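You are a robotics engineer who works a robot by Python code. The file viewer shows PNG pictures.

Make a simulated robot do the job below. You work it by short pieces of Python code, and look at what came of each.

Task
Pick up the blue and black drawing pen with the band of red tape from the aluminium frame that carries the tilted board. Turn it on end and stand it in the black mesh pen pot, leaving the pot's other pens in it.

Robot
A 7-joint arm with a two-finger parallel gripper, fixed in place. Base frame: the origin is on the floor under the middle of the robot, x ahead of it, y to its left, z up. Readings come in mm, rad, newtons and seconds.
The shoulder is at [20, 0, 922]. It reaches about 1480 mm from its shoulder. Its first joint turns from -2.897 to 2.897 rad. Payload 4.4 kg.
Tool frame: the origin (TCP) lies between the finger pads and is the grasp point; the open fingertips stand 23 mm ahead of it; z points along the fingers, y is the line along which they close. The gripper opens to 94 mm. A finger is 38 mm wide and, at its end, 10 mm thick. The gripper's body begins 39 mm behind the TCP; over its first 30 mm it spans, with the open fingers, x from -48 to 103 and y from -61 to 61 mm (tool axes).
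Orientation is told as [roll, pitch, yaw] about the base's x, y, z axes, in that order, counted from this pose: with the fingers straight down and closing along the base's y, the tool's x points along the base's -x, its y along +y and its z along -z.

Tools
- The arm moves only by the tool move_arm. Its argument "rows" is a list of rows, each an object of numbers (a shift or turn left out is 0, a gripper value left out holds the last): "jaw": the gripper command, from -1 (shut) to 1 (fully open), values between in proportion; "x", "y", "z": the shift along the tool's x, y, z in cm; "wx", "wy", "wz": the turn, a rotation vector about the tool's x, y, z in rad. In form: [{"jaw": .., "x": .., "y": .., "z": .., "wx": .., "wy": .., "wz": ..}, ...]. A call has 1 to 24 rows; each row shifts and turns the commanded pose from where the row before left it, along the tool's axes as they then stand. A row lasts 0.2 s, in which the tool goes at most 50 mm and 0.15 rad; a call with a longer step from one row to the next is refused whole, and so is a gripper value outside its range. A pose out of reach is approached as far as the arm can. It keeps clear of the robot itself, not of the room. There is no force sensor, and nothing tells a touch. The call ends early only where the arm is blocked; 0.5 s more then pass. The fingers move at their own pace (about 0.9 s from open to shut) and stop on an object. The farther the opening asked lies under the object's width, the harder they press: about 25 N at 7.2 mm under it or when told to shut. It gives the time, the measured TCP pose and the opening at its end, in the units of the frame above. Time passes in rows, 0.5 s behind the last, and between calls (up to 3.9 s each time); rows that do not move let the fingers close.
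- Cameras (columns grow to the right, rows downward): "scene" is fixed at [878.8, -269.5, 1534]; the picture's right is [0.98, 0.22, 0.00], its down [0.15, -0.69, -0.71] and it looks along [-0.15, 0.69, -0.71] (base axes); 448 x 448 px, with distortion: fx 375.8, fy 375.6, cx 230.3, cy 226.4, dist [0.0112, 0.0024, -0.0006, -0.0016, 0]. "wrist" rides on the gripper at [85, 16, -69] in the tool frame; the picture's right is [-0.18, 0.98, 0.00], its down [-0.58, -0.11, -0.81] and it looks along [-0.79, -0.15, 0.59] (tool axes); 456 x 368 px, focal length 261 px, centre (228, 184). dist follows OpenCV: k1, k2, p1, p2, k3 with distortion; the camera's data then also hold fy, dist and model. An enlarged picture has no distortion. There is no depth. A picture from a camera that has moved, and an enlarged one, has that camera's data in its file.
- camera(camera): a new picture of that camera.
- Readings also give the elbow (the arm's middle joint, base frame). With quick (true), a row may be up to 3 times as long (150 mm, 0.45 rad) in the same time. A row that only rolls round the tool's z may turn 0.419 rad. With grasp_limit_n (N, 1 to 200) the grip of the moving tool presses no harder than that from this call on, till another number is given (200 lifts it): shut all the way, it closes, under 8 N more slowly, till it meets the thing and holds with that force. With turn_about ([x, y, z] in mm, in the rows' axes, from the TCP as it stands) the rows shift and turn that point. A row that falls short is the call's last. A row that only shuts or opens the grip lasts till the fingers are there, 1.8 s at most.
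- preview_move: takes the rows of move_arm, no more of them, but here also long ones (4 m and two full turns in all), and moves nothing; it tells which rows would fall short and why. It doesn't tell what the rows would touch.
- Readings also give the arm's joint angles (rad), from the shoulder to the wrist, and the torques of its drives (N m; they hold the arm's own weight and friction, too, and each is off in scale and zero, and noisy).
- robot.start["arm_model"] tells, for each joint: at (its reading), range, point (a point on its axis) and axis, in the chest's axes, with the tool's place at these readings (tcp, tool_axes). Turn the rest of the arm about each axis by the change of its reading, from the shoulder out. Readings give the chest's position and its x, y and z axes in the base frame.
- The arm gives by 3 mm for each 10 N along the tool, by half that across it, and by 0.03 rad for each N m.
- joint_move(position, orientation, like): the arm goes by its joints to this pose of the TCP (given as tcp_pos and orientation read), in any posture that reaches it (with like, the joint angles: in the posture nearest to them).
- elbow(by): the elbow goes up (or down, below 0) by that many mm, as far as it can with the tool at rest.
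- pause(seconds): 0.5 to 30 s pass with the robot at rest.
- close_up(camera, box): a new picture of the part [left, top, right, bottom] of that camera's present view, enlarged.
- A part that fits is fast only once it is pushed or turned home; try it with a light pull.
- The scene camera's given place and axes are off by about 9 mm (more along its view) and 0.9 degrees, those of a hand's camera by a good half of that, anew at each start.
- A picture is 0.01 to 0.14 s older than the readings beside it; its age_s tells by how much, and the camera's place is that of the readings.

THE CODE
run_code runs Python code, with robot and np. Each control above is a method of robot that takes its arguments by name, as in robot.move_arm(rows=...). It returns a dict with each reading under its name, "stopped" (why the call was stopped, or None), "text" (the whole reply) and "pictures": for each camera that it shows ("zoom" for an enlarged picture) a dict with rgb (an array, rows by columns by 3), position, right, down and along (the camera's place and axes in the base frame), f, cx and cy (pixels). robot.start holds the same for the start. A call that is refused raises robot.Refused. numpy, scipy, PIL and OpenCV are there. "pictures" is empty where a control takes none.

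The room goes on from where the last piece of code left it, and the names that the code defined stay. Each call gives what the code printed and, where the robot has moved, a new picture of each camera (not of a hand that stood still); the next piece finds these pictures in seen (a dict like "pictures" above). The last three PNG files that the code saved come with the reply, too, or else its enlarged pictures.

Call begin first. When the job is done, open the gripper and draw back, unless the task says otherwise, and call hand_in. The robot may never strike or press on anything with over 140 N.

Request:
begin()

```text
The code runs in /workdir/runs/start0.
time: 0.0
tcp_pos: [481.9, 509.7, 1067.4]
orientation: [0.0, -0.003, -0.003]
grip_width: 93.9
joint angles: [-0.836, 0.021, 0.272, 1.901, -0.002, 0.946, 0.838]
joint torques: [1.03, -32.55, -35.25, -26.2, 0.03, 0.03, -0.14]
elbow: [121.1, 111.4, 1566.8]
chest position: [-0.4, 0.2, 922.5]
chest axes: [[1.0, -0.0002, 0.0], [0.0002, 1.0, 0.0], [0.0, 0.0, 1.0]]
at 0 s; pictures: scene, wrist
```

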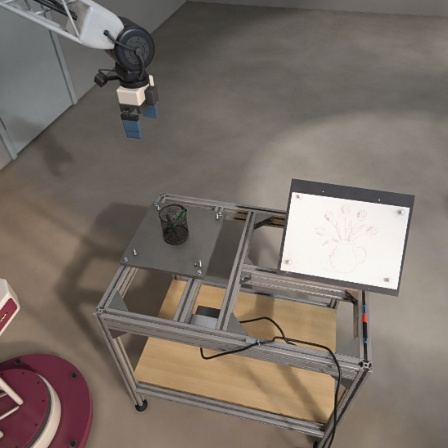

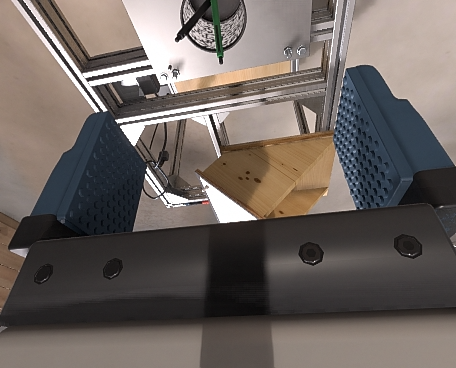

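```python
import pprint
s=robot.start
for k,v in s.items():
    if k!='pictures': print(k, v)
for k,p in s['pictures'].items():
    print(k,{a:b for a,b in p.items() if a!='rgb'})
from PIL import Image
r=robot.close_up(camera='scene',box=[325,285,405,365])
print({a:b for a,b in r['pictures']['zoom'].items() if a!='rgb'}, r['pictures']['zoom']['rgb'].shape)
r=robot.close_up(camera='scene',box=[135,185,215,265])
r=robot.close_up(camera='scene',box=[220,170,440,390])
```

```text
stopped None
text time: 0.0
tcp_pos: [481.9, 509.7, 1067.4]
orientation: [0.0, -0.003, -0.003]
grip_width: 93.9
joint angles: [-0.836, 0.021, 0.272, 1.901, -0.002, 0.946, 0.838]
joint torques: [1.03, -32.55, -35.25, -26.2, 0.03, 0.03, -0.14]
elbow: [121.1, 111.4, 1566.8]
chest position: [-0.4, 0.2, 922.5]
chest axes: [[1.0, -0.0002, 0.0], [0.0002, 1.0, 0.0], [0.0, 0.0, 1.0]]
time 0.0
tcp_pos [481.9, 509.7, 1067.4]
orientation [0.0, -0.003, -0.003]
grip_width 93.9
joint angles [-0.836, 0.021, 0.272, 1.901, -0.002, 0.946, 0.838]
joint torques [1.03, -32.55, -35.25, -26.2, 0.03, 0.03, -0.14]
elbow [121.1, 111.4, 1566.8]
chest position [-0.4, 0.2, 922.5]
chest axes [[1.0, -0.0002, 0.0], [0.0002, 1.0, 0.0], [0.0, 0.0, 1.0]]
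arm_model {'at': [-0.83531, 0.02164, 0.27262, 1.90014, -0.00244, 0.9451, 0.83846], 'range': [[-2.86234, 2.86234], [-1.46608, 2.05949], [-0.45379, 1.65806], [0.03491, 2.56563], [-2.86234, 2.86234], [-2.00713, 2.00713], [-3.00197, 3.00197]], 'point': [[20.0, 0.0, -221.9], [20.0, 0.0, 0.0], [24.9, 5.4, 337.9], [122.1, 112.9, 647.2], [250.1, 254.3, 570.3], [481.2, 509.7, 322.5], [481.4, 509.7, 252.5]], 'axis': [[0.0, 0.0, -1.0], [-0.7415, 0.6709, 0.0], [-0.7415, 0.6709, 0.0], [-0.7415, 0.6709, 0.0], [0.5447, 0.602, -0.5839], [-0.7425, 0.6699, -0.0019], [0.0029, 0.0003, -1.0]], 'slides': [False, False, False, False, False, False, False], 'tcp': [481.7, 509.7, 145.5], 'tool_axes': [[-1.0, 0.0016, -0.0029], [0.0016, 1.0, 0.0003], [0.0029, 0.0003, -1.0]]}
scene {'position': array([ 878.8, -269.5, 1534. ]), 'right': array([0.976 , 0.2179, 0.    ]), 'down': array([ 0.1542, -0.6908, -0.7064]), 'along': array([-0.154 ,  0.6895, -0.7078]), 'f': 375.8, 'cx': 230.3, 'cy': 226.4, 'fy': 375.6, 'dist': array([ 0.0112,  0.0024, -0.0006, -0.0016,  0.    ]), 'model': 'radial', 'age_s': 0.023}
wrist {'position': array([ 395.3,  525.4, 1137. ]), 'right': array([0.185 , 0.9828, 0.001 ]), 'down': array([ 0.5804, -0.1101,  0.8069]), 'along': array([ 0.793 , -0.1486, -0.5907]), 'f': 260.8, 'cx': 228.0, 'cy': 184.0, 'age_s': 0.022}
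{'position': array([ 878.8, -269.5, 1534. ]), 'right': array([0.976 , 0.2179, 0.    ]), 'down': array([ 0.1542, -0.6908, -0.7064]), 'along': array([-0.154 ,  0.6895, -0.7078]), 'f': 2106.2, 'cx': -531.0, 'cy': -328.6, 'age_s': 0.023} (448, 448, 3)
at 0 s; pictures: 002_zoom.png, 003_zoom.png, 004_zoom.png
```

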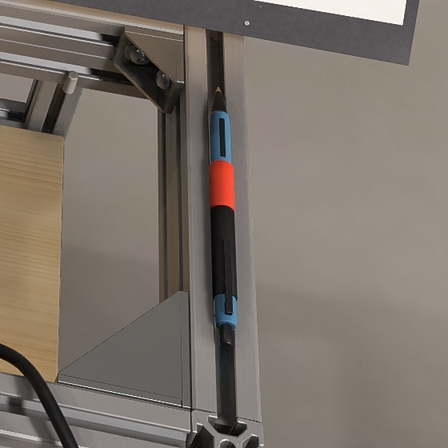

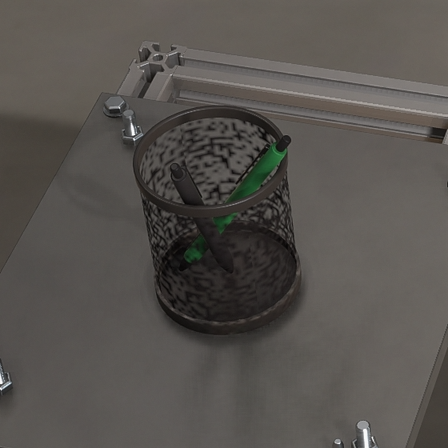

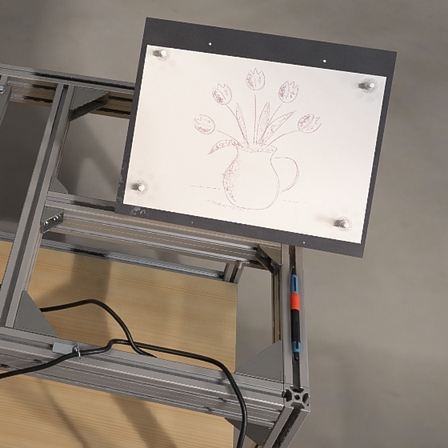

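```python
import cv2
from scipy.spatial.transform import Rotation as Rot
from PIL import Image, ImageDraw
np.set_printoptions(precision=3,suppress=True)
R0=np.diag([-1.,1,-1])
def Rof(o): return Rot.from_euler('xyz',o).as_matrix()@R0
def Oof(R): return Rot.from_matrix(R@R0.T).as_euler('xyz')
last=dict(robot.start)
def cur(): return np.array(last['tcp_pos'],float),Rof(last['orientation'])
def ray(p,u,v):
    x=(u-p['cx'])/p['f']; y=(v-p['cy'])/p.get('fy',p['f'])
    if 'dist' in p:
        x,y=cv2.undistortPoints(np.array([[[x,y]]],float),np.eye(3),np.array(p['dist'],float))[0,0]
    d=p['along']+x*p['right']+y*p['down']
    return np.array(p['position'],float),d/np.linalg.norm(d)
def proj(p,P):
    d=np.array(P,float)-p['position']; z=d@p['along']
    return np.array([p['cx']+p['f']*(d@p['right'])/z,p['cy']+p.get('fy',p['f'])*(d@p['down'])/z])
def tri(*rs):
    A=np.zeros((3,3));b=np.zeros(3)
    for o,d in rs:
        M=np.eye(3)-np.outer(d,d);A+=M;b+=M@o
    P=np.linalg.solve(A,b)
    return P,[round(float(np.linalg.norm(np.cross(P-o,d))),1) for o,d in rs]
def atz(r,z):
    o,d=r; return o+d*(z-o[2])/d[2]
def plan(P,R,step=40,astep=0.12,P0=None,Rs=None,jaw=None):
    p,Rc=cur()
    if P0 is not None: p,Rc=np.array(P0,float),Rs
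    P=np.array(P,float)
    rv=Rot.from_matrix(Rc.T@R).as_rotvec()
    n=max(1,int(np.ceil(max(np.linalg.norm(P-p)/step,np.linalg.norm(rv)/astep))))
    rows=[];Ri=Rc.copy()
    for i in range(n):
        d=Ri.T@((P-p)/n)/10; w=rv/n
        row=dict(x=d[0],y=d[1],z=d[2],wx=w[0],wy=w[1],wz=w[2])
        row={k:float(v) for k,v in row.items()}
        if jaw is not None: row['jaw']=jaw
        rows.append(row); Ri=Ri@Rot.from_rotvec(w).as_matrix()
    return rows
def show(r):
    print({k:r[k] for k in ['time','tcp_pos','orientation','grip_width','joint angles','joint torques','elbow','stopped']})
def do(rows,**kw):
    global last
    for i in range(0,len(rows),24):
        last=robot.move_arm(rows=rows[i:i+24],**kw)
        if last['stopped']: print('STOPPED',last['text']); break
    show(last); return last
def go(P,R,**kw): return do(plan(P,R,**kw))
Z={}
def zoom(name,cam,box):
    p=robot.close_up(camera=cam,box=[int(b) for b in box])['pictures']['zoom']; Z[name]=p; return p
zoom('s_pot','scene',[135,185,215,265])
zoom('w0_pot','wrist',[150,0,320,110])
zoom('s_grip','scene',[70,20,200,150])
print(Z['w0_pot']['rgb'].shape)
```

```text
(368, 456, 3)
at 0 s; pictures: 005_zoom.png, 006_zoom.png, 007_zoom.png
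```

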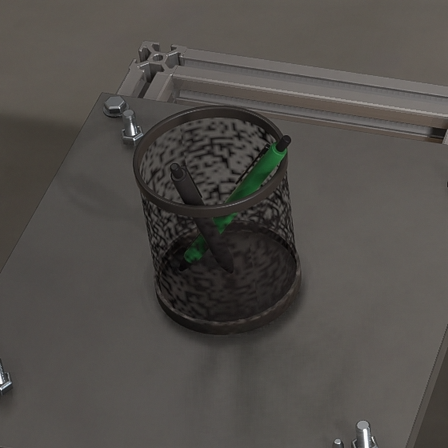

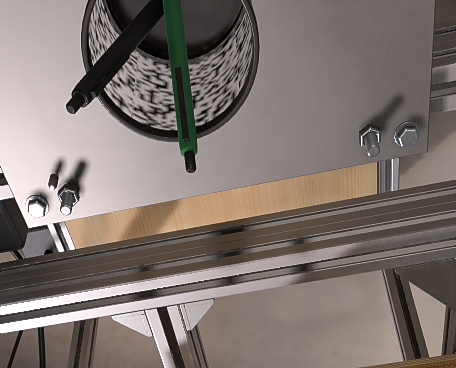

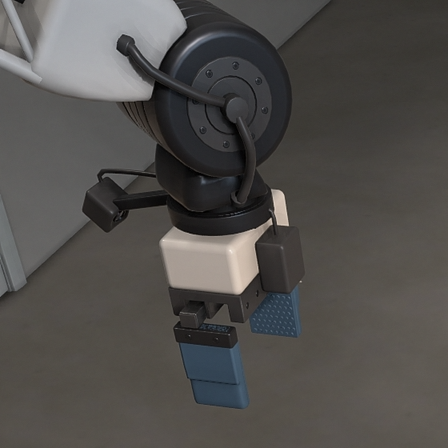

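```python
print('green top',tri(ray(Z['s_pot'],287,139),ray(Z['w0_pot'],191,169)))
print('black top',tri(ray(Z['s_pot'],176,167),ray(Z['w0_pot'],71,109)))
print('bolt',tri(ray(Z['s_pot'],363,425),ray(Z['w0_pot'],66,210)))
W0=robot.start['pictures']['wrist']; S0=robot.start['pictures']['scene']
go([400,470,1040],Rof([0,0,0]))
zoom('w1_pot','wrist',[140,20,320,165])
```

```text
green top (array([578.888, 483.366, 798.786]), [2.0, 2.0])
black top (array([535.272, 438.049, 811.573]), [2.7, 2.7])
bolt (array([642.379, 382.538, 704.012]), [2.1, 2.1])
{'time': 1.1, 'tcp_pos': [400.0, 469.1, 1041.0], 'orientation': [0.001, -0.005, -0.003], 'grip_width': 93.9, 'joint angles': [-0.892, -0.089, 0.311, 2.042, -0.003, 0.874, 0.897], 'joint torques': [1.98, -26.22, -32.4, -25.42, -0.03, -0.08, -0.26], 'elbow': [76.9, 71.8, 1578.1], 'stopped': None}
at 1 s; pictures: scene, wrist, 009_zoom.png
```

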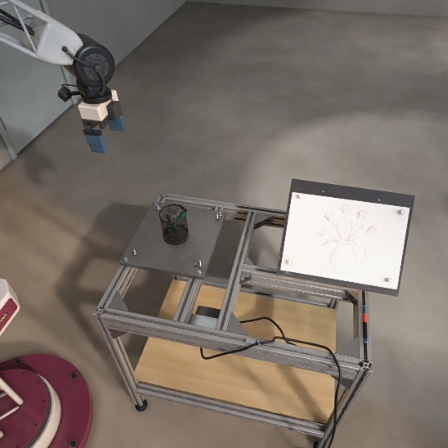

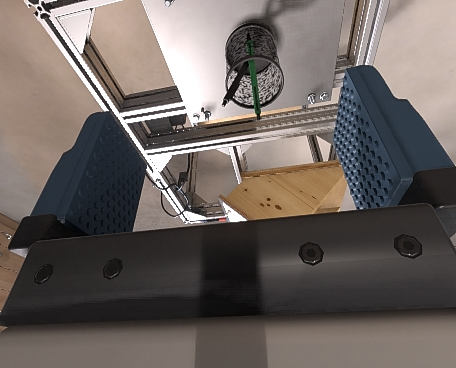

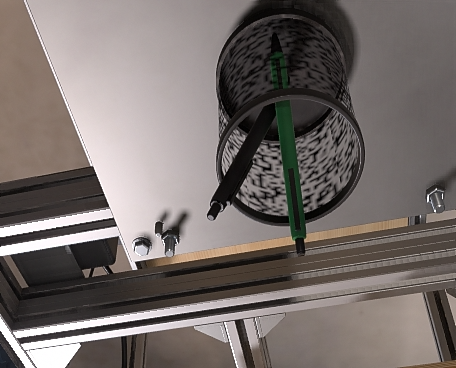

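```python
W1=seen['wrist']
go([545,370,960],Rof([0,0,np.pi/2]))
p=robot.camera(camera='wrist')['pictures']['wrist']; W2=p
c=proj(p,[545,470,750]);print(c)
zoom('w2_pot','wrist',[c[0]-85,max(0,c[1]-68),c[0]+85,max(0,c[1]-68)+137])
```

```text
{'time': 4.5, 'tcp_pos': [544.6, 370.2, 959.2], 'orientation': [0.004, 0.001, 1.573], 'grip_width': 93.9, 'joint angles': [-0.614, 0.01, 0.377, 1.991, 0.005, 0.766, -0.963], 'joint torques': [0.61, -32.98, -34.24, -22.38, -0.07, -0.19, -0.2], 'elbow': [165.7, 99.8, 1556.4], 'stopped': None}
[241.42   88.545]
at 4 s; pictures: scene, wrist, 013_zoom.png
```

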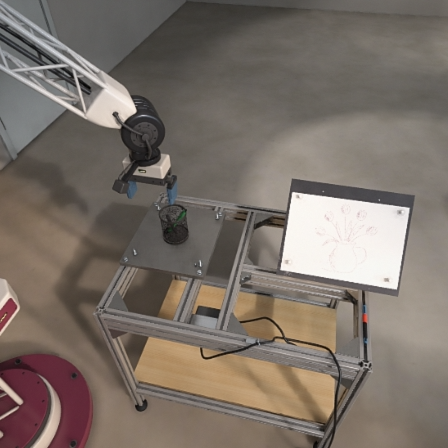

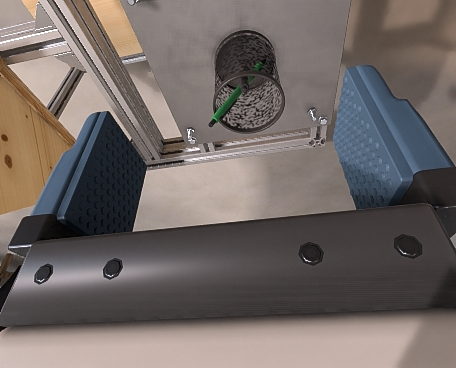

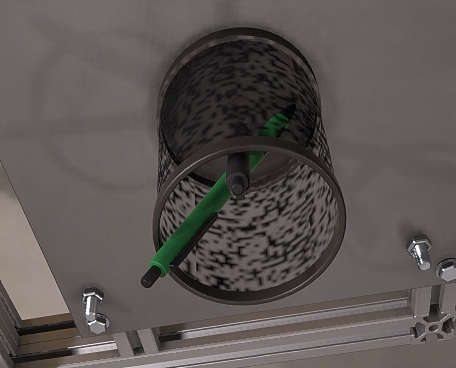

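```python
from scipy.optimize import least_squares
print('green top',tri(ray(Z['w1_pot'],301,252),ray(Z['w0_pot'],191,169),ray(Z['w2_pot'],146,283)))
print('black top',tri(ray(Z['w1_pot'],211,217),ray(Z['w0_pot'],71,109),ray(Z['w2_pot'],238,189)))
print('green tip',tri(ray(Z['w1_pot'],274,32),ray(Z['w2_pot'],296,103)))
obs={'w2_pot':[(153,225),(346,215),(250,137),(250,304),(180,163),(322,165),(185,285),(318,279)],
     'w1_pot':[(215,160),(365,158),(290,89),(290,226)],
     'w0_pot':[(81,40),(259,40),(170,141)]}
def res(x):
    o=[]
    for k,pts in obs.items():
        for u,v in pts:
            P=atz(ray(Z[k],u,v),x[2]); o.append(np.hypot(P[0]-x[0],P[1]-x[1])-x[3])
    return o
f=least_squares(res,[545,470,780,40]);print(f.x,f.fun)
obs={'w2_pot':[(235,27),(190,43),(285,42),(159,100),(318,80)],'w1_pot':[(280,13),(217,70),(240,27),(325,30),(345,70)]}
f=least_squares(res,[545,470,690,37]);print(f.x,f.fun)
RP=Rof([0,0,np.pi/2])
go([700,250,1050],RP)
go([1090,170,1000],RP)
```

```text
green top (array([583.269, 482.868, 791.941]), [1.4, 2.7, 1.8])
black top (array([537.814, 436.187, 804.81 ]), [1.8, 2.5, 1.1])
green tip (array([509.081, 482.429, 670.596]), [0.7, 0.7])
[537.914 482.09  768.735  43.057] [ 0.156 -1.082  0.997  0.932  1.906 -1.257  0.016  1.225 -1.71   1.161
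  0.325  0.861  1.689 -2.135 -3.084]
[539.809 481.691 672.826  42.679] [ 1.055  1.215 -0.09  -1.22   1.454 -0.86  -1.708 -0.13  -0.813  1.097]
{'time': 6.1, 'tcp_pos': [701.0, 250.8, 1049.7], 'orientation': [0.008, -0.003, 1.572], 'grip_width': 93.9, 'joint angles': [-0.353, 0.073, 0.304, 1.827, 0.003, 0.944, -1.222], 'joint torques': [1.47, -38.35, -36.55, -26.3, 0.04, -0.08, -0.13], 'elbow': [203.8, 65.7, 1554.7], 'stopped': None}
{'time': 8.7, 'tcp_pos': [1089.9, 166.9, 1003.1], 'orientation': [-0.005, 0.005, 1.573], 'grip_width': 93.9, 'joint angles': [-0.155, 0.656, 0.18, 1.14, -0.005, 1.162, -1.415], 'joint torques': [1.12, -69.52, -48.6, -27.64, -0.06, -0.02, -0.15], 'elbow': [504.8, 79.0, 1379.7], 'stopped': None}
at 9 s; pictures: scene, wrist
```

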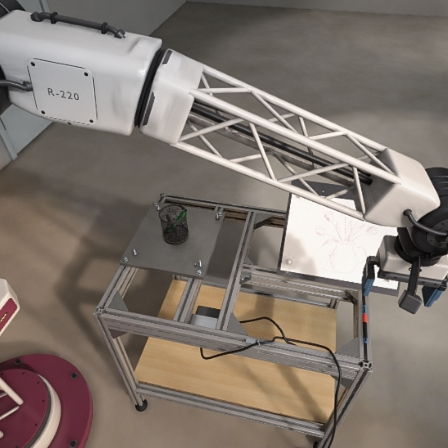

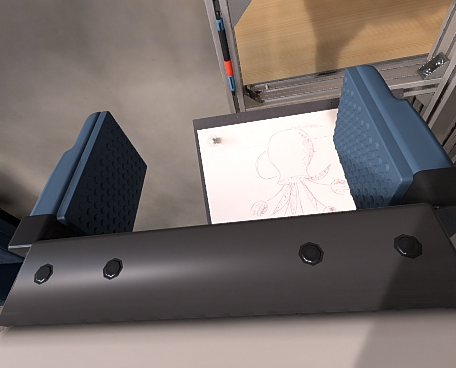

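```python
W3=seen['wrist']
zoom('w3_pen','wrist',[150,0,305,125])
go([1090,130,860],RP)
W4=robot.camera(camera='wrist')['pictures']['wrist']
c=proj(W4,[1105,280,680]);print(c)
zoom('w4_pen','wrist',[c[0]-100,max(0,c[1]-80),c[0]+100,max(0,c[1]-80)+161])
zoom('s_pen','scene',[325,285,405,365])
```

```text
{'time': 9.9, 'tcp_pos': [1089.2, 133.8, 860.5], 'orientation': [-0.003, -0.002, 1.573], 'grip_width': 93.9, 'joint angles': [-0.124, 0.707, 0.255, 1.178, 0.003, 0.998, -1.452], 'joint torques': [1.21, -69.75, -48.9, -26.34, 0.0, -0.26, -0.14], 'elbow': [541.9, 67.3, 1333.1], 'stopped': None}
[236.055 135.239]
at 10 s; pictures: scene, wrist, 018_zoom.png, 021_zoom.png, 022_zoom.png
```

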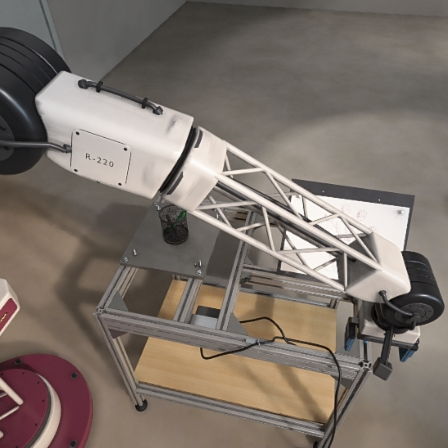

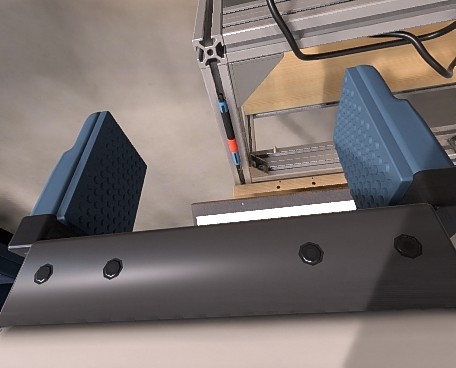

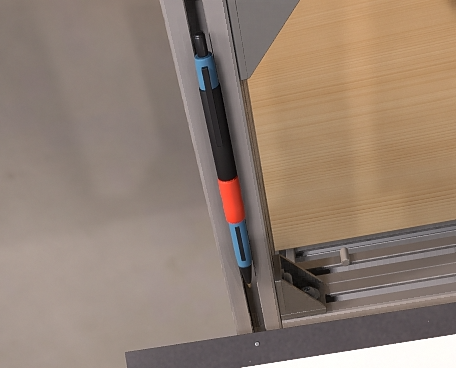

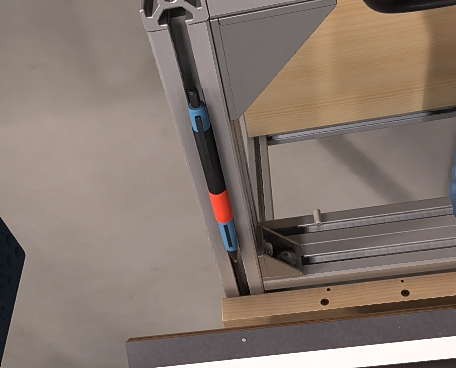

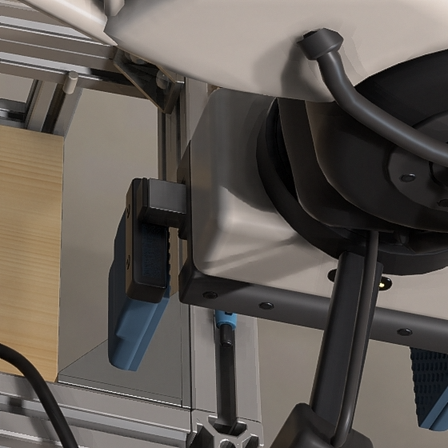

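```python
feat={'tip':{'s_pen':(219,88),'w3_pen':(249,286),'w4_pen':(236,264)},
'rear':{'s_pen':(227,343),'w3_pen':(199,35),'w4_pen':(193,94)},
'red0':{'s_pen':(223,207),'w3_pen':(228,181),'w4_pen':(219,194)},
'red1':{'s_pen':(222,163),'w3_pen':(235,223),'w4_pen':(224,221)},
'dot':{'s_pen':(247,22),'w3_pen':(256,344),'w4_pen':(244,340)},
'corner':{'s_pen':(409,65),'w3_pen':(125,352),'w4_pen':(128,342)}}
for k,d in feat.items():
    print(k,tri(*[ray(Z[n],*uv) for n,uv in d.items()]),tri(*[ray(Z[n],*uv) for n,uv in d.items() if n[0]=='w']))
go([1000,215,830],Rof([0,0,0.5]))
W5=robot.camera(camera='wrist')['pictures']['wrist']
c=proj(W5,[1105,280,680]);print(c)
zoom('w5_pen','wrist',[c[0]-100,max(0,c[1]-80),c[0]+100,max(0,c[1]-80)+161])
```

```text
tip (array([1113.945,  377.017,  658.118]), [5.8, 6.3, 1.5]) (array([1113.802,  359.51 ,  674.062]), [1.6, 1.6])
rear (array([1112.468,  229.101,  670.067]), [9.7, 6.5, 3.2]) (array([1114.773,  222.623,  674.519]), [1.4, 1.4])
red0 (array([1113.955,  307.221,  659.31 ]), [7.2, 6.6, 0.8]) (array([1114.278,  293.932,  672.897]), [1.7, 1.7])
red1 (array([1115.241,  334.936,  655.481]), [6.6, 6.5, 1.3]) (array([1115.326,  319.759,  670.68 ]), [1.5, 1.5])
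dot (array([1108.674,  364.439,  729.884]), [5.3, 5.9, 1.8]) (array([1108.947,  349.103,  741.331]), [1.5, 1.5])
corner (array([1181.085,  355.285,  730.345]), [6.8, 6.1, 1.2]) (array([1180.876,  345.534,  736.975]), [2.1, 2.1])
{'time': 12.2, 'tcp_pos': [1002.8, 215.0, 828.2], 'orientation': [-0.004, -0.001, 0.494], 'grip_width': 93.9, 'joint angles': [-0.216, 0.623, 0.283, 1.36, -0.005, 0.873, -0.276], 'joint torques': [1.3, -64.73, -47.34, -24.63, -0.01, 0.06, -0.13], 'elbow': [504.2, 104.3, 1364.4], 'stopped': None}
[254.74  136.212]
at 12 s; pictures: scene, wrist, 026_zoom.png
```

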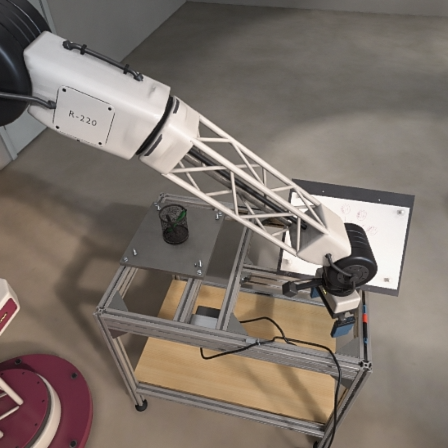

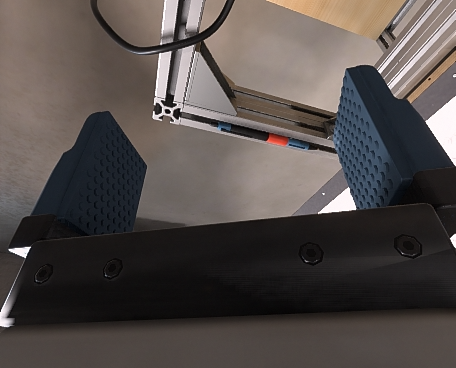

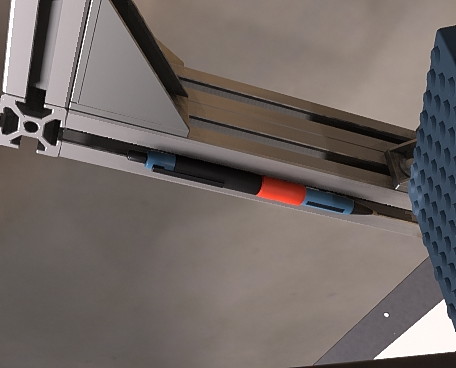

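```python
go([1170,190,830],Rof([0,0,2.2]))
W6=robot.camera(camera='wrist')['pictures']['wrist']
c=proj(W6,[1114,280,672]);print(c)
zoom('w6_pen','wrist',[c[0]-100,max(0,c[1]-80),c[0]+100,max(0,c[1]-80)+161])
go([1114,215,770],RP)
W7=robot.camera(camera='wrist')['pictures']['wrist']
c=proj(W7,[1114,270,672]);print(c)
zoom('w7_pen','wrist',[c[0]-125,0,c[0]+125,202])
```

```text
{'time': 15.7, 'tcp_pos': [1167.5, 189.8, 830.5], 'orientation': [0.006, -0.004, 2.2], 'grip_width': 93.9, 'joint angles': [-0.164, 0.911, 0.161, 0.972, 0.002, 1.103, -2.037], 'joint torques': [-0.01, -76.82, -51.31, -27.82, -0.02, -0.16, -0.15], 'elbow': [600.2, 97.6, 1248.0], 'stopped': None}
[237.217 120.133]
{'time': 17.3, 'tcp_pos': [1114.3, 213.6, 771.0], 'orientation': [-0.007, 0.0, 1.575], 'grip_width': 93.9, 'joint angles': [-0.194, 0.843, 0.237, 1.098, -0.002, 0.956, -1.381], 'joint torques': [-0.14, -73.63, -50.69, -26.01, 0.09, -0.05, -0.15], 'elbow': [583.2, 109.3, 1263.6], 'stopped': None}
[241.321 120.153]
at 17 s; pictures: scene, wrist, 030_zoom.png, 033_zoom.png
```

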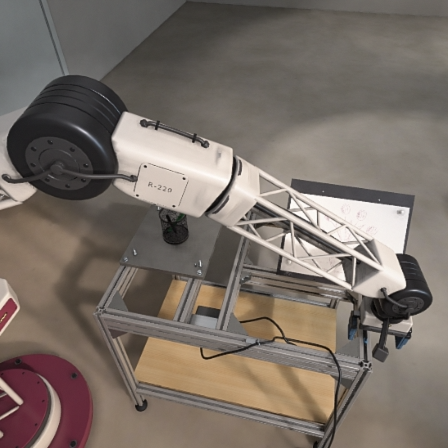

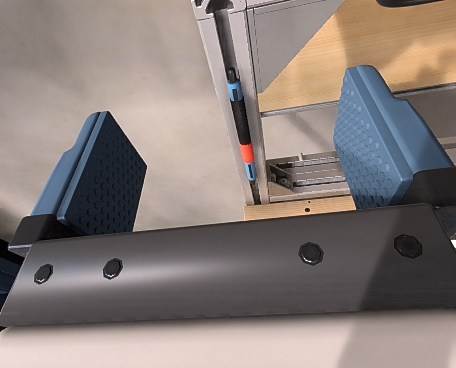

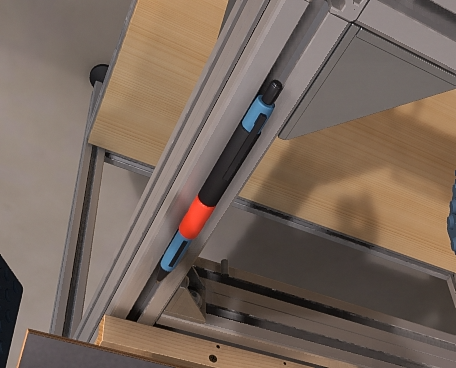

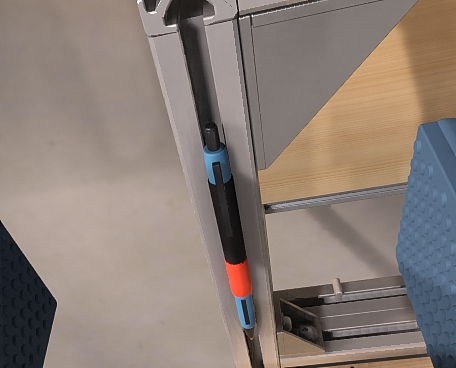

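```python
def redc(p):
    a=p['rgb'].astype(int); m=((a[...,0]>150)&(a[...,0]-a[...,1]>90)&(a[...,0]-a[...,2]>100)).astype(np.uint8)
    n,l,st,ce=cv2.connectedComponentsWithStats(m); i=1+np.argmax(st[1:,4]); return tuple(ce[i]),st[i,4]
names=['w3_pen','w4_pen','w5_pen','w6_pen','w7_pen']
for n in names: print(n,redc(Z[n]))
F={'red':{n:redc(Z[n])[0] for n in names},
'tip':dict(zip(names,[(249,286),(236,264),(373,213),(158,280),(251,339)])),
'rear':dict(zip(names,[(199,35),(193,94),(128,156),(277,84),(209,127)])),
'gcorner':dict(zip(names[1:],[(218,19),(69,109),(355,24),(251,15)])),
'pin':{'w3_pen':(343,251),'w4_pen':(316,211),'w6_pen':(225,261),'w7_pen':(336,281)},
'dot':{'w3_pen':(256,344),'w4_pen':(244,340),'w5_pen':(386,315)},
'gtop':{'w1_pot':(301,252),'w0_pot':(191,169),'w2_pot':(146,283)},
'btop':{'w1_pot':(211,217),'w0_pot':(71,109),'w2_pot':(238,189)},
'gtip':{'w1_pot':(274,32),'w2_pot':(296,103)},
}
def corr(p,x):
    C=np.stack([p['right'],p['down'],p['along']],1)
    u,_,vt=np.linalg.svd(C);C=u@vt
    C2=C@Rot.from_rotvec(x[3:6]).as_matrix()
    q=dict(p);q['position']=p['position']+C@x[:3];q['right'],q['down'],q['along']=C2.T
    return q
def ba(F):
    keys=list(F)
    def res(x):
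        o=list(x[:3]/4)+list(x[3:6]/0.007)
        for i,k in enumerate(keys):
            P=x[6+3*i:9+3*i]
            for n,uv in F[k].items():
                q=corr(Z[n],x); d=(P-q['position'])@q['along']
                o+=list((proj(q,P)-uv)*d/q['f']/0.7)
        return np.array(o)
    x0=np.concatenate([np.zeros(6)]+[tri(*[ray(Z[n],*uv) for n,uv in F[k].items()])[0] for k in keys])
    f=least_squares(res,x0,x_scale='jac'); cov=np.linalg.inv(f.jac.T@f.jac); sd=np.sqrt(np.diag(cov))
    print('cam',f.x[:3],f.x[3:6]*1000,sd[:3],sd[3:6]*1000,'rms',np.sqrt(np.mean(f.fun[6:]**2))*0.7)
    for i,k in enumerate(keys): print(k,f.x[6+3*i:9+3*i],sd[6+3*i:9+3*i],x0[6+3*i:9+3*i])
    return f.x[:6],{k:f.x[6+3*i:9+3*i] for i,k in enumerate(keys)}
X,PT=ba(F)
```

```text
w3_pen ((np.float64(230.22096317280455), np.float64(200.30311614730877)), np.int32(706))
w4_pen ((np.float64(219.5995085995086), np.float64(206.66339066339066)), np.int32(407))
w5_pen ((np.float64(280.015065913371), np.float64(194.92843691148775)), np.int32(531))
w6_pen ((np.float64(194.23939808481532), np.float64(218.1969904240766)), np.int32(731))
w7_pen ((np.float64(237.84918032786885), np.float64(278.9983606557377)), np.int32(610))
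cam [-1.493  1.589  4.605] [-8.756 -0.658 13.732] [0.842 3.276 2.534] [2.235 3.008 2.871] rms 0.7543882133473864
red [1117.354  312.596  673.899] [0.448 0.675 4.076] [1116.306  312.751  665.973]
tip [1116.408  368.206  673.246] [0.542 0.836 4.072] [1114.73   369.562  665.128]
rear [1116.388  230.994  672.311] [0.47  0.527 4.09 ] [1116.261  228.928  664.492]
gcorner [1098.474  198.402  668.195] [0.534 0.569 4.101] [1097.825  195.869  660.316]
pin [1055.581  399.411  608.852] [0.704 1.552 4.228] [1053.953  394.713  603.464]
dot [1111.419  354.282  744.294] [0.705 1.    4.1  ] [1109.391  355.47   737.676]
gtop [584.273 482.01  801.082] [0.635 0.525 4.145] [583.269 482.868 791.941]
btop [539.633 436.962 813.106] [0.562 0.515 4.134] [537.814 436.187 804.81 ]
gtip [510.902 482.165 686.46 ] [0.596 0.628 4.317] [509.081 482.429 670.596]
at 17 s; pictures: none, as the robot has not moved
```

```python
zoom('fL_open','wrist',[60,95,160,176]); zoom('fR_open','wrist',[320,50,420,131])
Popen=cur(); gw_open=last['grip_width']
do([dict(jaw=-0.4)]*5)
zoom('f_nar','wrist',[150,60,330,205]); Pnar=cur(); gw_nar=last['grip_width']
```

```text
{'time': 19.2, 'tcp_pos': [1114.2, 214.1, 770.7], 'orientation': [-0.007, 0.0, 1.575], 'grip_width': 27.9, 'joint angles': [-0.194, 0.843, 0.237, 1.098, -0.002, 0.958, -1.379], 'joint torques': [0.64, -74.31, -50.7, -25.41, -0.02, -0.09, -0.1], 'elbow': [583.2, 109.3, 1263.6], 'stopped': None}
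at 19 s; pictures: scene, wrist, 035_zoom.png, 036_zoom.png, 038_zoom.png
```

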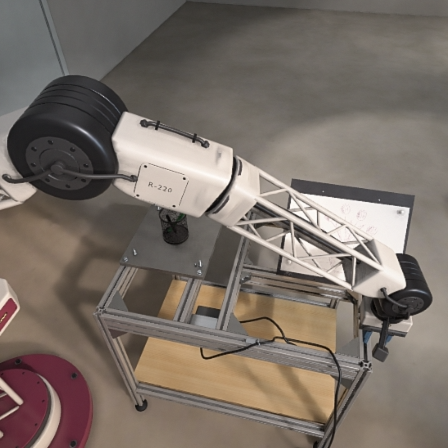

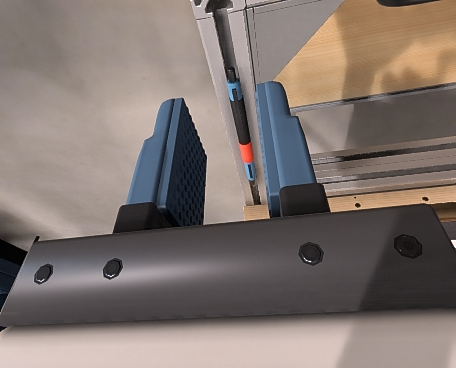

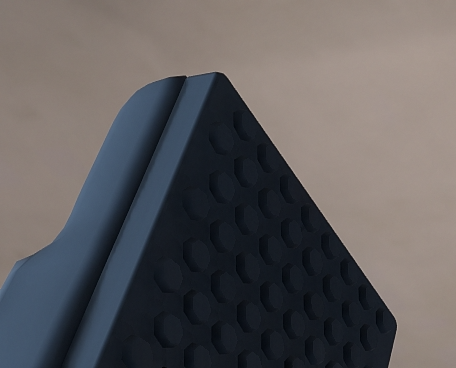

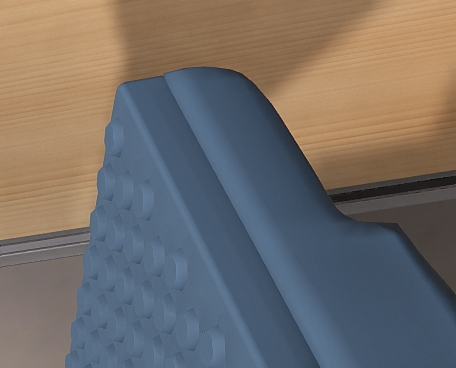

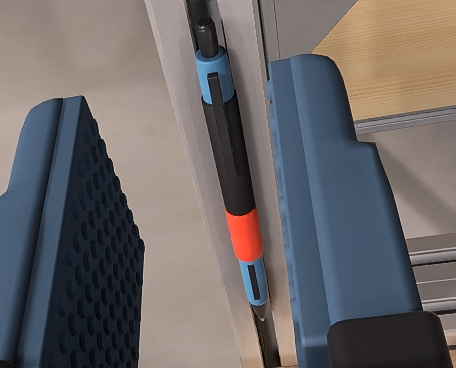

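```python
def tray(name,uv,pose,shift,x):
    o,d=ray(corr(Z[name],x),*uv); p,R=pose
    return R.T@(o-p)-np.array([0,shift,0]),R.T@d
for x in (np.zeros(6),X):
    print('--')
    print('L near',tri(tray('fL_open',(221,71),Popen,-gw_open/2,x),tray('f_nar',(83,95),Pnar,-gw_nar/2,x)))
    print('L far',tri(tray('fL_open',(398,324),Popen,-gw_open/2,x),tray('f_nar',(145,243),Pnar,-gw_nar/2,x)))
    print('R near',tri(tray('fR_open',(118,84),Popen,gw_open/2,x),tray('f_nar',(269,62),Pnar,gw_nar/2,x)))
    print('seam L',tri(tray('fL_open',(187,76),Popen,-gw_open/2,x),tray('f_nar',(63,98),Pnar,-gw_nar/2,x)))
    print('seam R',tri(tray('fR_open',(163,74),Popen,gw_open/2,x),tray('f_nar',(290,57),Pnar,gw_nar/2,x)))
print(Pnar[1].T@(Z['f_nar']['position']-Pnar[0]))
```

```text
--
L near (array([24.464,  0.328, 21.125]), [0.2, 0.2])
L far (array([-11.37 ,   1.476,  20.549]), [0.7, 0.7])
R near (array([24.89 ,  2.191, 21.586]), [0.2, 0.2])
seam L (array([24.731, -2.89 , 20.819]), [0.2, 0.2])
seam R (array([25.455,  5.394, 21.08 ]), [0.2, 0.2])
--
L near (array([19.545, -1.766, 22.439]), [0.0, 0.0])
L far (array([-16.26 ,  -0.908,  21.409]), [0.5, 0.5])
R near (array([19.512,  0.145, 22.215]), [0.0, 0.0])
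seam L (array([19.838, -4.992, 22.171]), [0.0, 0.0])
seam R (array([20.061,  3.346, 21.677]), [0.0, 0.0])
[ 84.43   16.27  -69.416]
at 19 s; pictures: none, as the robot has not moved
```

```python
go([1116,254,745],RP,step=20)
go([1116,254,712],RP,step=12)
do([{}]*2)
zoom('w8_pen','wrist',[140,60,330,213]); P8=cur()
q=corr(Z['w8_pen'],X)
im=Image.fromarray(Z['w8_pen']['rgb']).resize((912,736),Image.LANCZOS); d=ImageDraw.Draw(im)
for k in ['tip','rear','red']:
    u,v=proj(q,PT[k])*2+0.5; d.ellipse([u-3,v-3,u+3,v+3],outline='yellow')
im.save('a.png')
```

```text
{'time': 20.3, 'tcp_pos': [1116.7, 255.6, 743.0], 'orientation': [0.001, 0.001, 1.574], 'grip_width': 27.9, 'joint angles': [-0.229, 0.887, 0.236, 1.061, -0.002, 0.962, -1.344], 'joint torques': [1.3, -76.97, -50.56, -25.06, 0.0, -0.12, -0.36], 'elbow': [590.0, 130.8, 1242.0], 'stopped': None}
{'time': 21.3, 'tcp_pos': [1116.7, 255.3, 714.1], 'orientation': [0.005, -0.007, 1.565], 'grip_width': 27.9, 'joint angles': [-0.227, 0.909, 0.244, 1.052, 0.009, 0.937, -1.344], 'joint torques': [1.11, -75.63, -50.42, -24.76, -0.1, -0.02, -0.3], 'elbow': [600.3, 132.7, 1221.3], 'stopped': None}
{'time': 21.7, 'tcp_pos': [1116.6, 255.3, 713.9], 'orientation': [0.005, -0.007, 1.565], 'grip_width': 27.9, 'joint angles': [-0.227, 0.909, 0.246, 1.054, 0.009, 0.937, -1.344], 'joint torques': [0.52, -76.36, -50.48, -26.04, -0.04, -0.09, -0.13], 'elbow': [600.3, 132.7, 1221.3], 'stopped': None}
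at 22 s; pictures: scene, wrist, a.png
```

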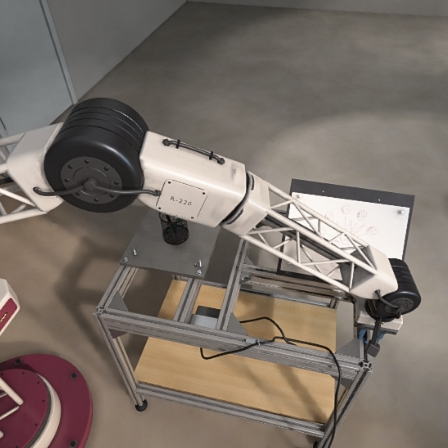

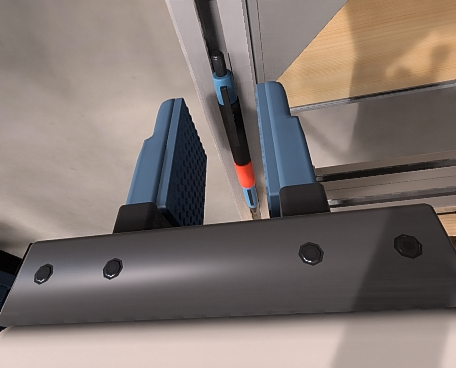

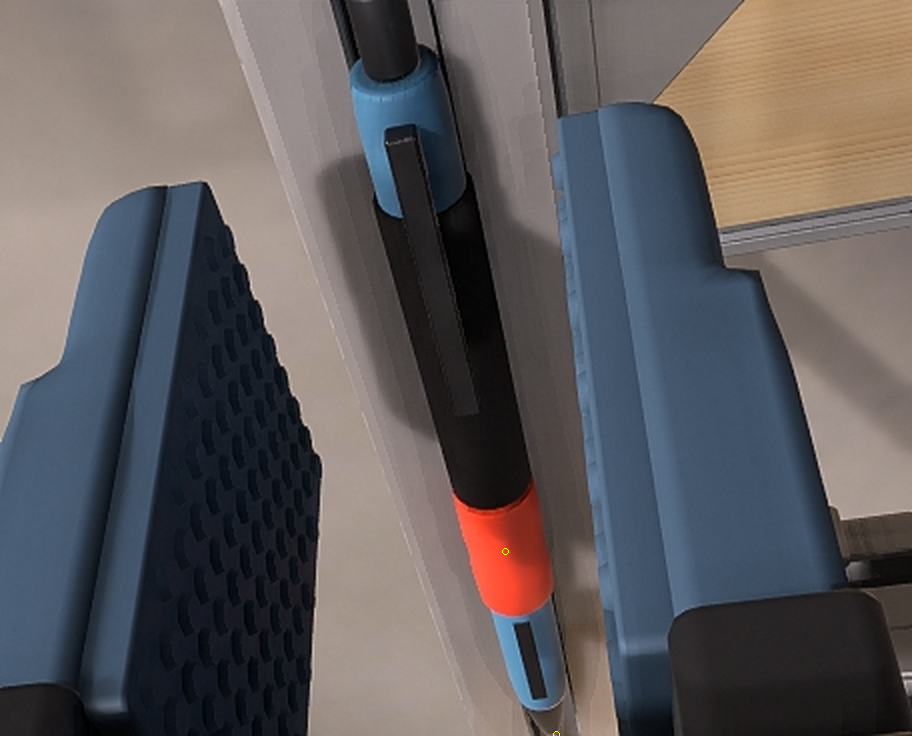

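```python
for nm,uv in {'blue start':(393/2,75/2),'black start':(421/2,190/2)}.items(): print(nm,atz(ray(q,*uv),672))
do([dict(jaw=-0.52)]*3)
p,R=cur()
Rt=RP
go([1116,256,701],Rt,step=7)
for dz in (0.3,0.3,0.2):
    do([dict(z=dz),{}])
zoom('w9_pen','wrist',[140,60,330,213]); P9=cur()
```

```text
blue start [1117.202  239.301  672.   ]
black start [1117.176  252.516  672.   ]
{'time': 22.9, 'tcp_pos': [1116.6, 255.3, 713.8], 'orientation': [0.005, -0.007, 1.565], 'grip_width': 23.1, 'joint angles': [-0.227, 0.909, 0.246, 1.054, 0.009, 0.937, -1.344], 'joint torques': [0.35, -75.63, -51.43, -26.1, 0.0, -0.02, -0.18], 'elbow': [600.3, 132.7, 1221.3], 'stopped': None}
{'time': 23.8, 'tcp_pos': [1116.2, 254.8, 700.6], 'orientation': [-0.005, 0.0, 1.575], 'grip_width': 23.1, 'joint angles': [-0.229, 0.915, 0.251, 1.054, -0.002, 0.916, -1.346], 'joint torques': [0.63, -76.43, -49.23, -24.71, -0.01, -0.11, -0.21], 'elbow': [603.5, 137.9, 1215.7], 'stopped': None}
{'time': 24.3, 'tcp_pos': [1114.5, 255.9, 697.7], 'orientation': [-0.005, 0.0, 1.575], 'grip_width': 23.1, 'joint angles': [-0.229, 0.918, 0.253, 1.052, -0.002, 0.915, -1.346], 'joint torques': [0.05, -78.06, -51.07, -26.04, -0.06, -0.2, -0.19], 'elbow': [603.8, 138.1, 1214.0], 'stopped': None}
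{'time': 24.8, 'tcp_pos': [1116.3, 255.1, 695.2], 'orientation': [-0.005, 0.0, 1.575], 'grip_width': 23.1, 'joint angles': [-0.229, 0.92, 0.253, 1.051, -0.002, 0.911, -1.346], 'joint torques': [1.2, -76.77, -50.69, -25.81, -0.13, -0.04, -0.33], 'elbow': [603.5, 135.8, 1213.0], 'stopped': None}
{'time': 25.3, 'tcp_pos': [1117.3, 254.8, 693.4], 'orientation': [-0.005, 0.0, 1.575], 'grip_width': 22.7, 'joint angles': [-0.229, 0.922, 0.255, 1.051, -0.002, 0.911, -1.346], 'joint torques': [0.76, -75.79, -51.02, -25.62, 0.07, -0.13, -0.31], 'elbow': [603.0, 138.0, 1213.6], 'stopped': None}
at 25 s; pictures: scene, wrist, 050_zoom.png
```

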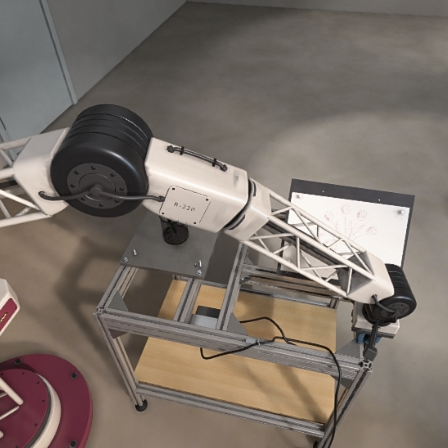

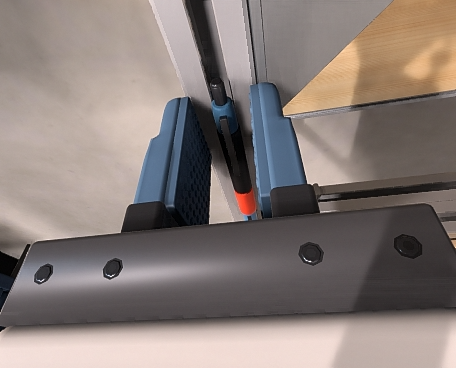

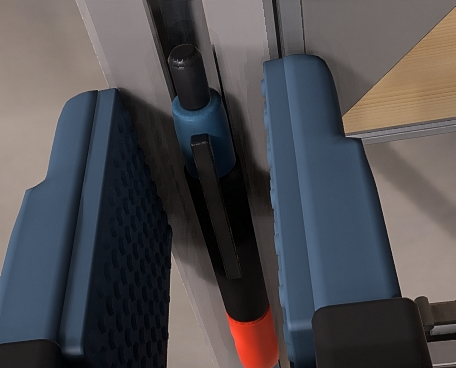

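```python
def flow(a,b,box):
    g=lambda p:cv2.cvtColor(p['rgb'],cv2.COLOR_RGB2GRAY).astype(np.float32)[box[1]:box[3],box[0]:box[2]]
    w=np.eye(2,3,dtype=np.float32)
    _,w=cv2.findTransformECC(g(a),g(b),w,cv2.MOTION_TRANSLATION,(3,100,1e-6),None,3)
    return w[:,2]
ref=Z['w9_pen']
for i in range(3):
    do([dict(z=0.1),{}])
    z=zoom('tmp','wrist',[140,60,330,213]); print(flow(ref,z,(160,35,215,125)))
```

```text
{'time': 25.8, 'tcp_pos': [1117.3, 254.8, 693.4], 'orientation': [-0.004, 0.0, 1.575], 'grip_width': 22.7, 'joint angles': [-0.229, 0.922, 0.253, 1.051, -0.002, 0.911, -1.346], 'joint torques': [0.86, -74.88, -49.41, -24.58, -0.07, -0.07, -0.23], 'elbow': [605.6, 135.8, 1213.4], 'stopped': None}
[0.231 0.01 ]
{'time': 26.3, 'tcp_pos': [1117.5, 254.8, 693.3], 'orientation': [-0.004, 0.0, 1.575], 'grip_width': 23.1, 'joint angles': [-0.229, 0.923, 0.253, 1.049, 0.0, 0.913, -1.346], 'joint torques': [3.72, -71.56, -47.05, -24.05, -0.39, -0.29, -0.33], 'elbow': [605.6, 135.8, 1213.4], 'stopped': None}
[0.748 0.234]
{'time': 26.8, 'tcp_pos': [1117.6, 254.8, 693.3], 'orientation': [0.0, 0.0, 1.573], 'grip_width': 23.5, 'joint angles': [-0.229, 0.923, 0.253, 1.049, 0.0, 0.915, -1.346], 'joint torques': [3.85, -70.04, -46.0, -23.08, -0.45, -0.37, -0.23], 'elbow': [605.6, 135.8, 1213.4], 'stopped': None}
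[1.177 0.273]
at 27 s; pictures: scene, wrist, 053_zoom.png, 055_zoom.png, 057_zoom.png
```

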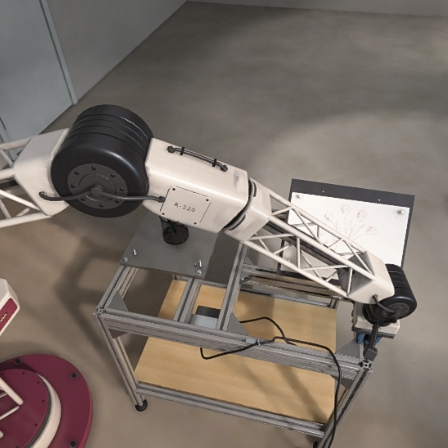

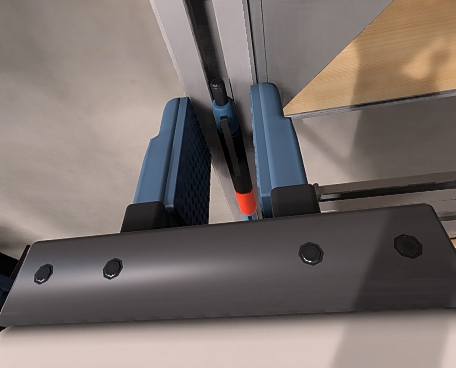

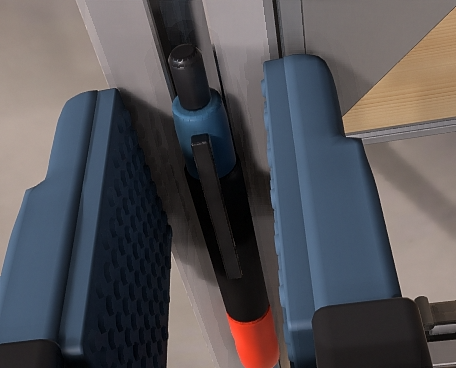

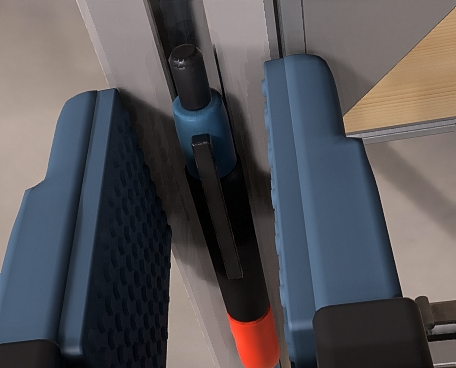

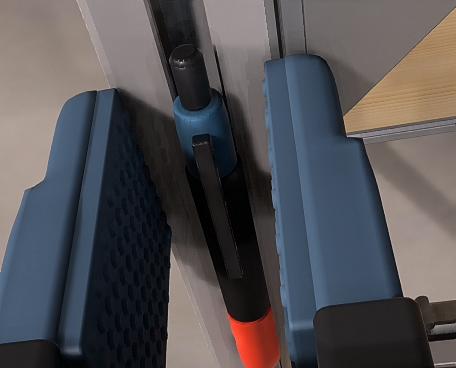

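```python
do([dict(z=-0.28),{}])
do([dict(jaw=-1)]+[{}]*5,grasp_limit_n=18)
zoom('g1','wrist',[140,60,330,213]); Pg=cur()
```

```text
{'time': 27.3, 'tcp_pos': [1117.7, 254.4, 693.3], 'orientation': [-0.002, 0.0, 1.573], 'grip_width': 22.9, 'joint angles': [-0.229, 0.923, 0.253, 1.049, 0.0, 0.913, -1.346], 'joint torques': [4.44, -73.93, -47.61, -23.8, -0.37, -0.22, -0.35], 'elbow': [605.6, 135.8, 1213.4], 'stopped': None}
{'time': 29.5, 'tcp_pos': [1116.8, 254.5, 692.8], 'orientation': [-0.002, 0.003, 1.573], 'grip_width': 9.5, 'joint angles': [-0.229, 0.923, 0.253, 1.049, -0.003, 0.916, -1.342], 'joint torques': [2.34, -73.87, -48.78, -23.39, -0.21, -0.15, -0.18], 'elbow': [605.6, 135.8, 1213.4], 'stopped': None}
at 30 s; pictures: scene, wrist, 061_zoom.png
```

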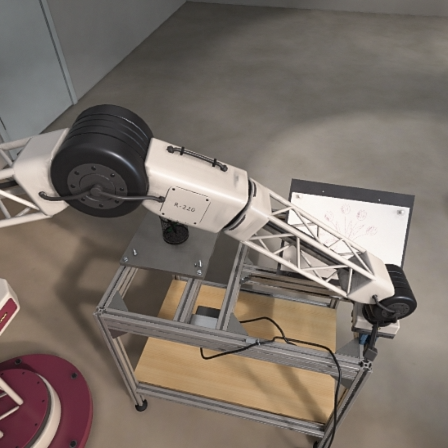

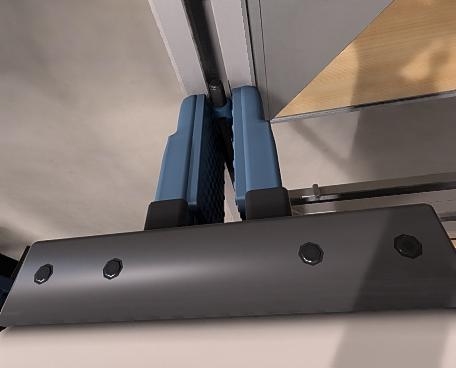

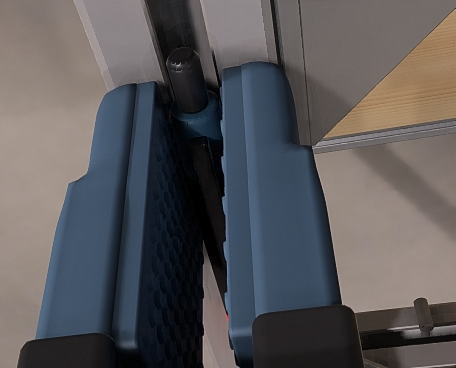

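```python
do([dict(z=-0.4)]*5)
zoom('g2','wrist',[140,60,330,213])
zoom('s','scene',[325,285,405,365])
```

```text
{'time': 30.8, 'tcp_pos': [1115.9, 255.7, 711.9], 'orientation': [-0.001, 0.006, 1.573], 'grip_width': 9.5, 'joint angles': [-0.229, 0.906, 0.25, 1.054, -0.007, 0.932, -1.339], 'joint torques': [0.8, -75.06, -49.36, -25.38, 0.02, -0.02, -0.15], 'elbow': [597.4, 132.6, 1220.4], 'stopped': None}
at 31 s; pictures: scene, wrist, 064_zoom.png, 065_zoom.png
```

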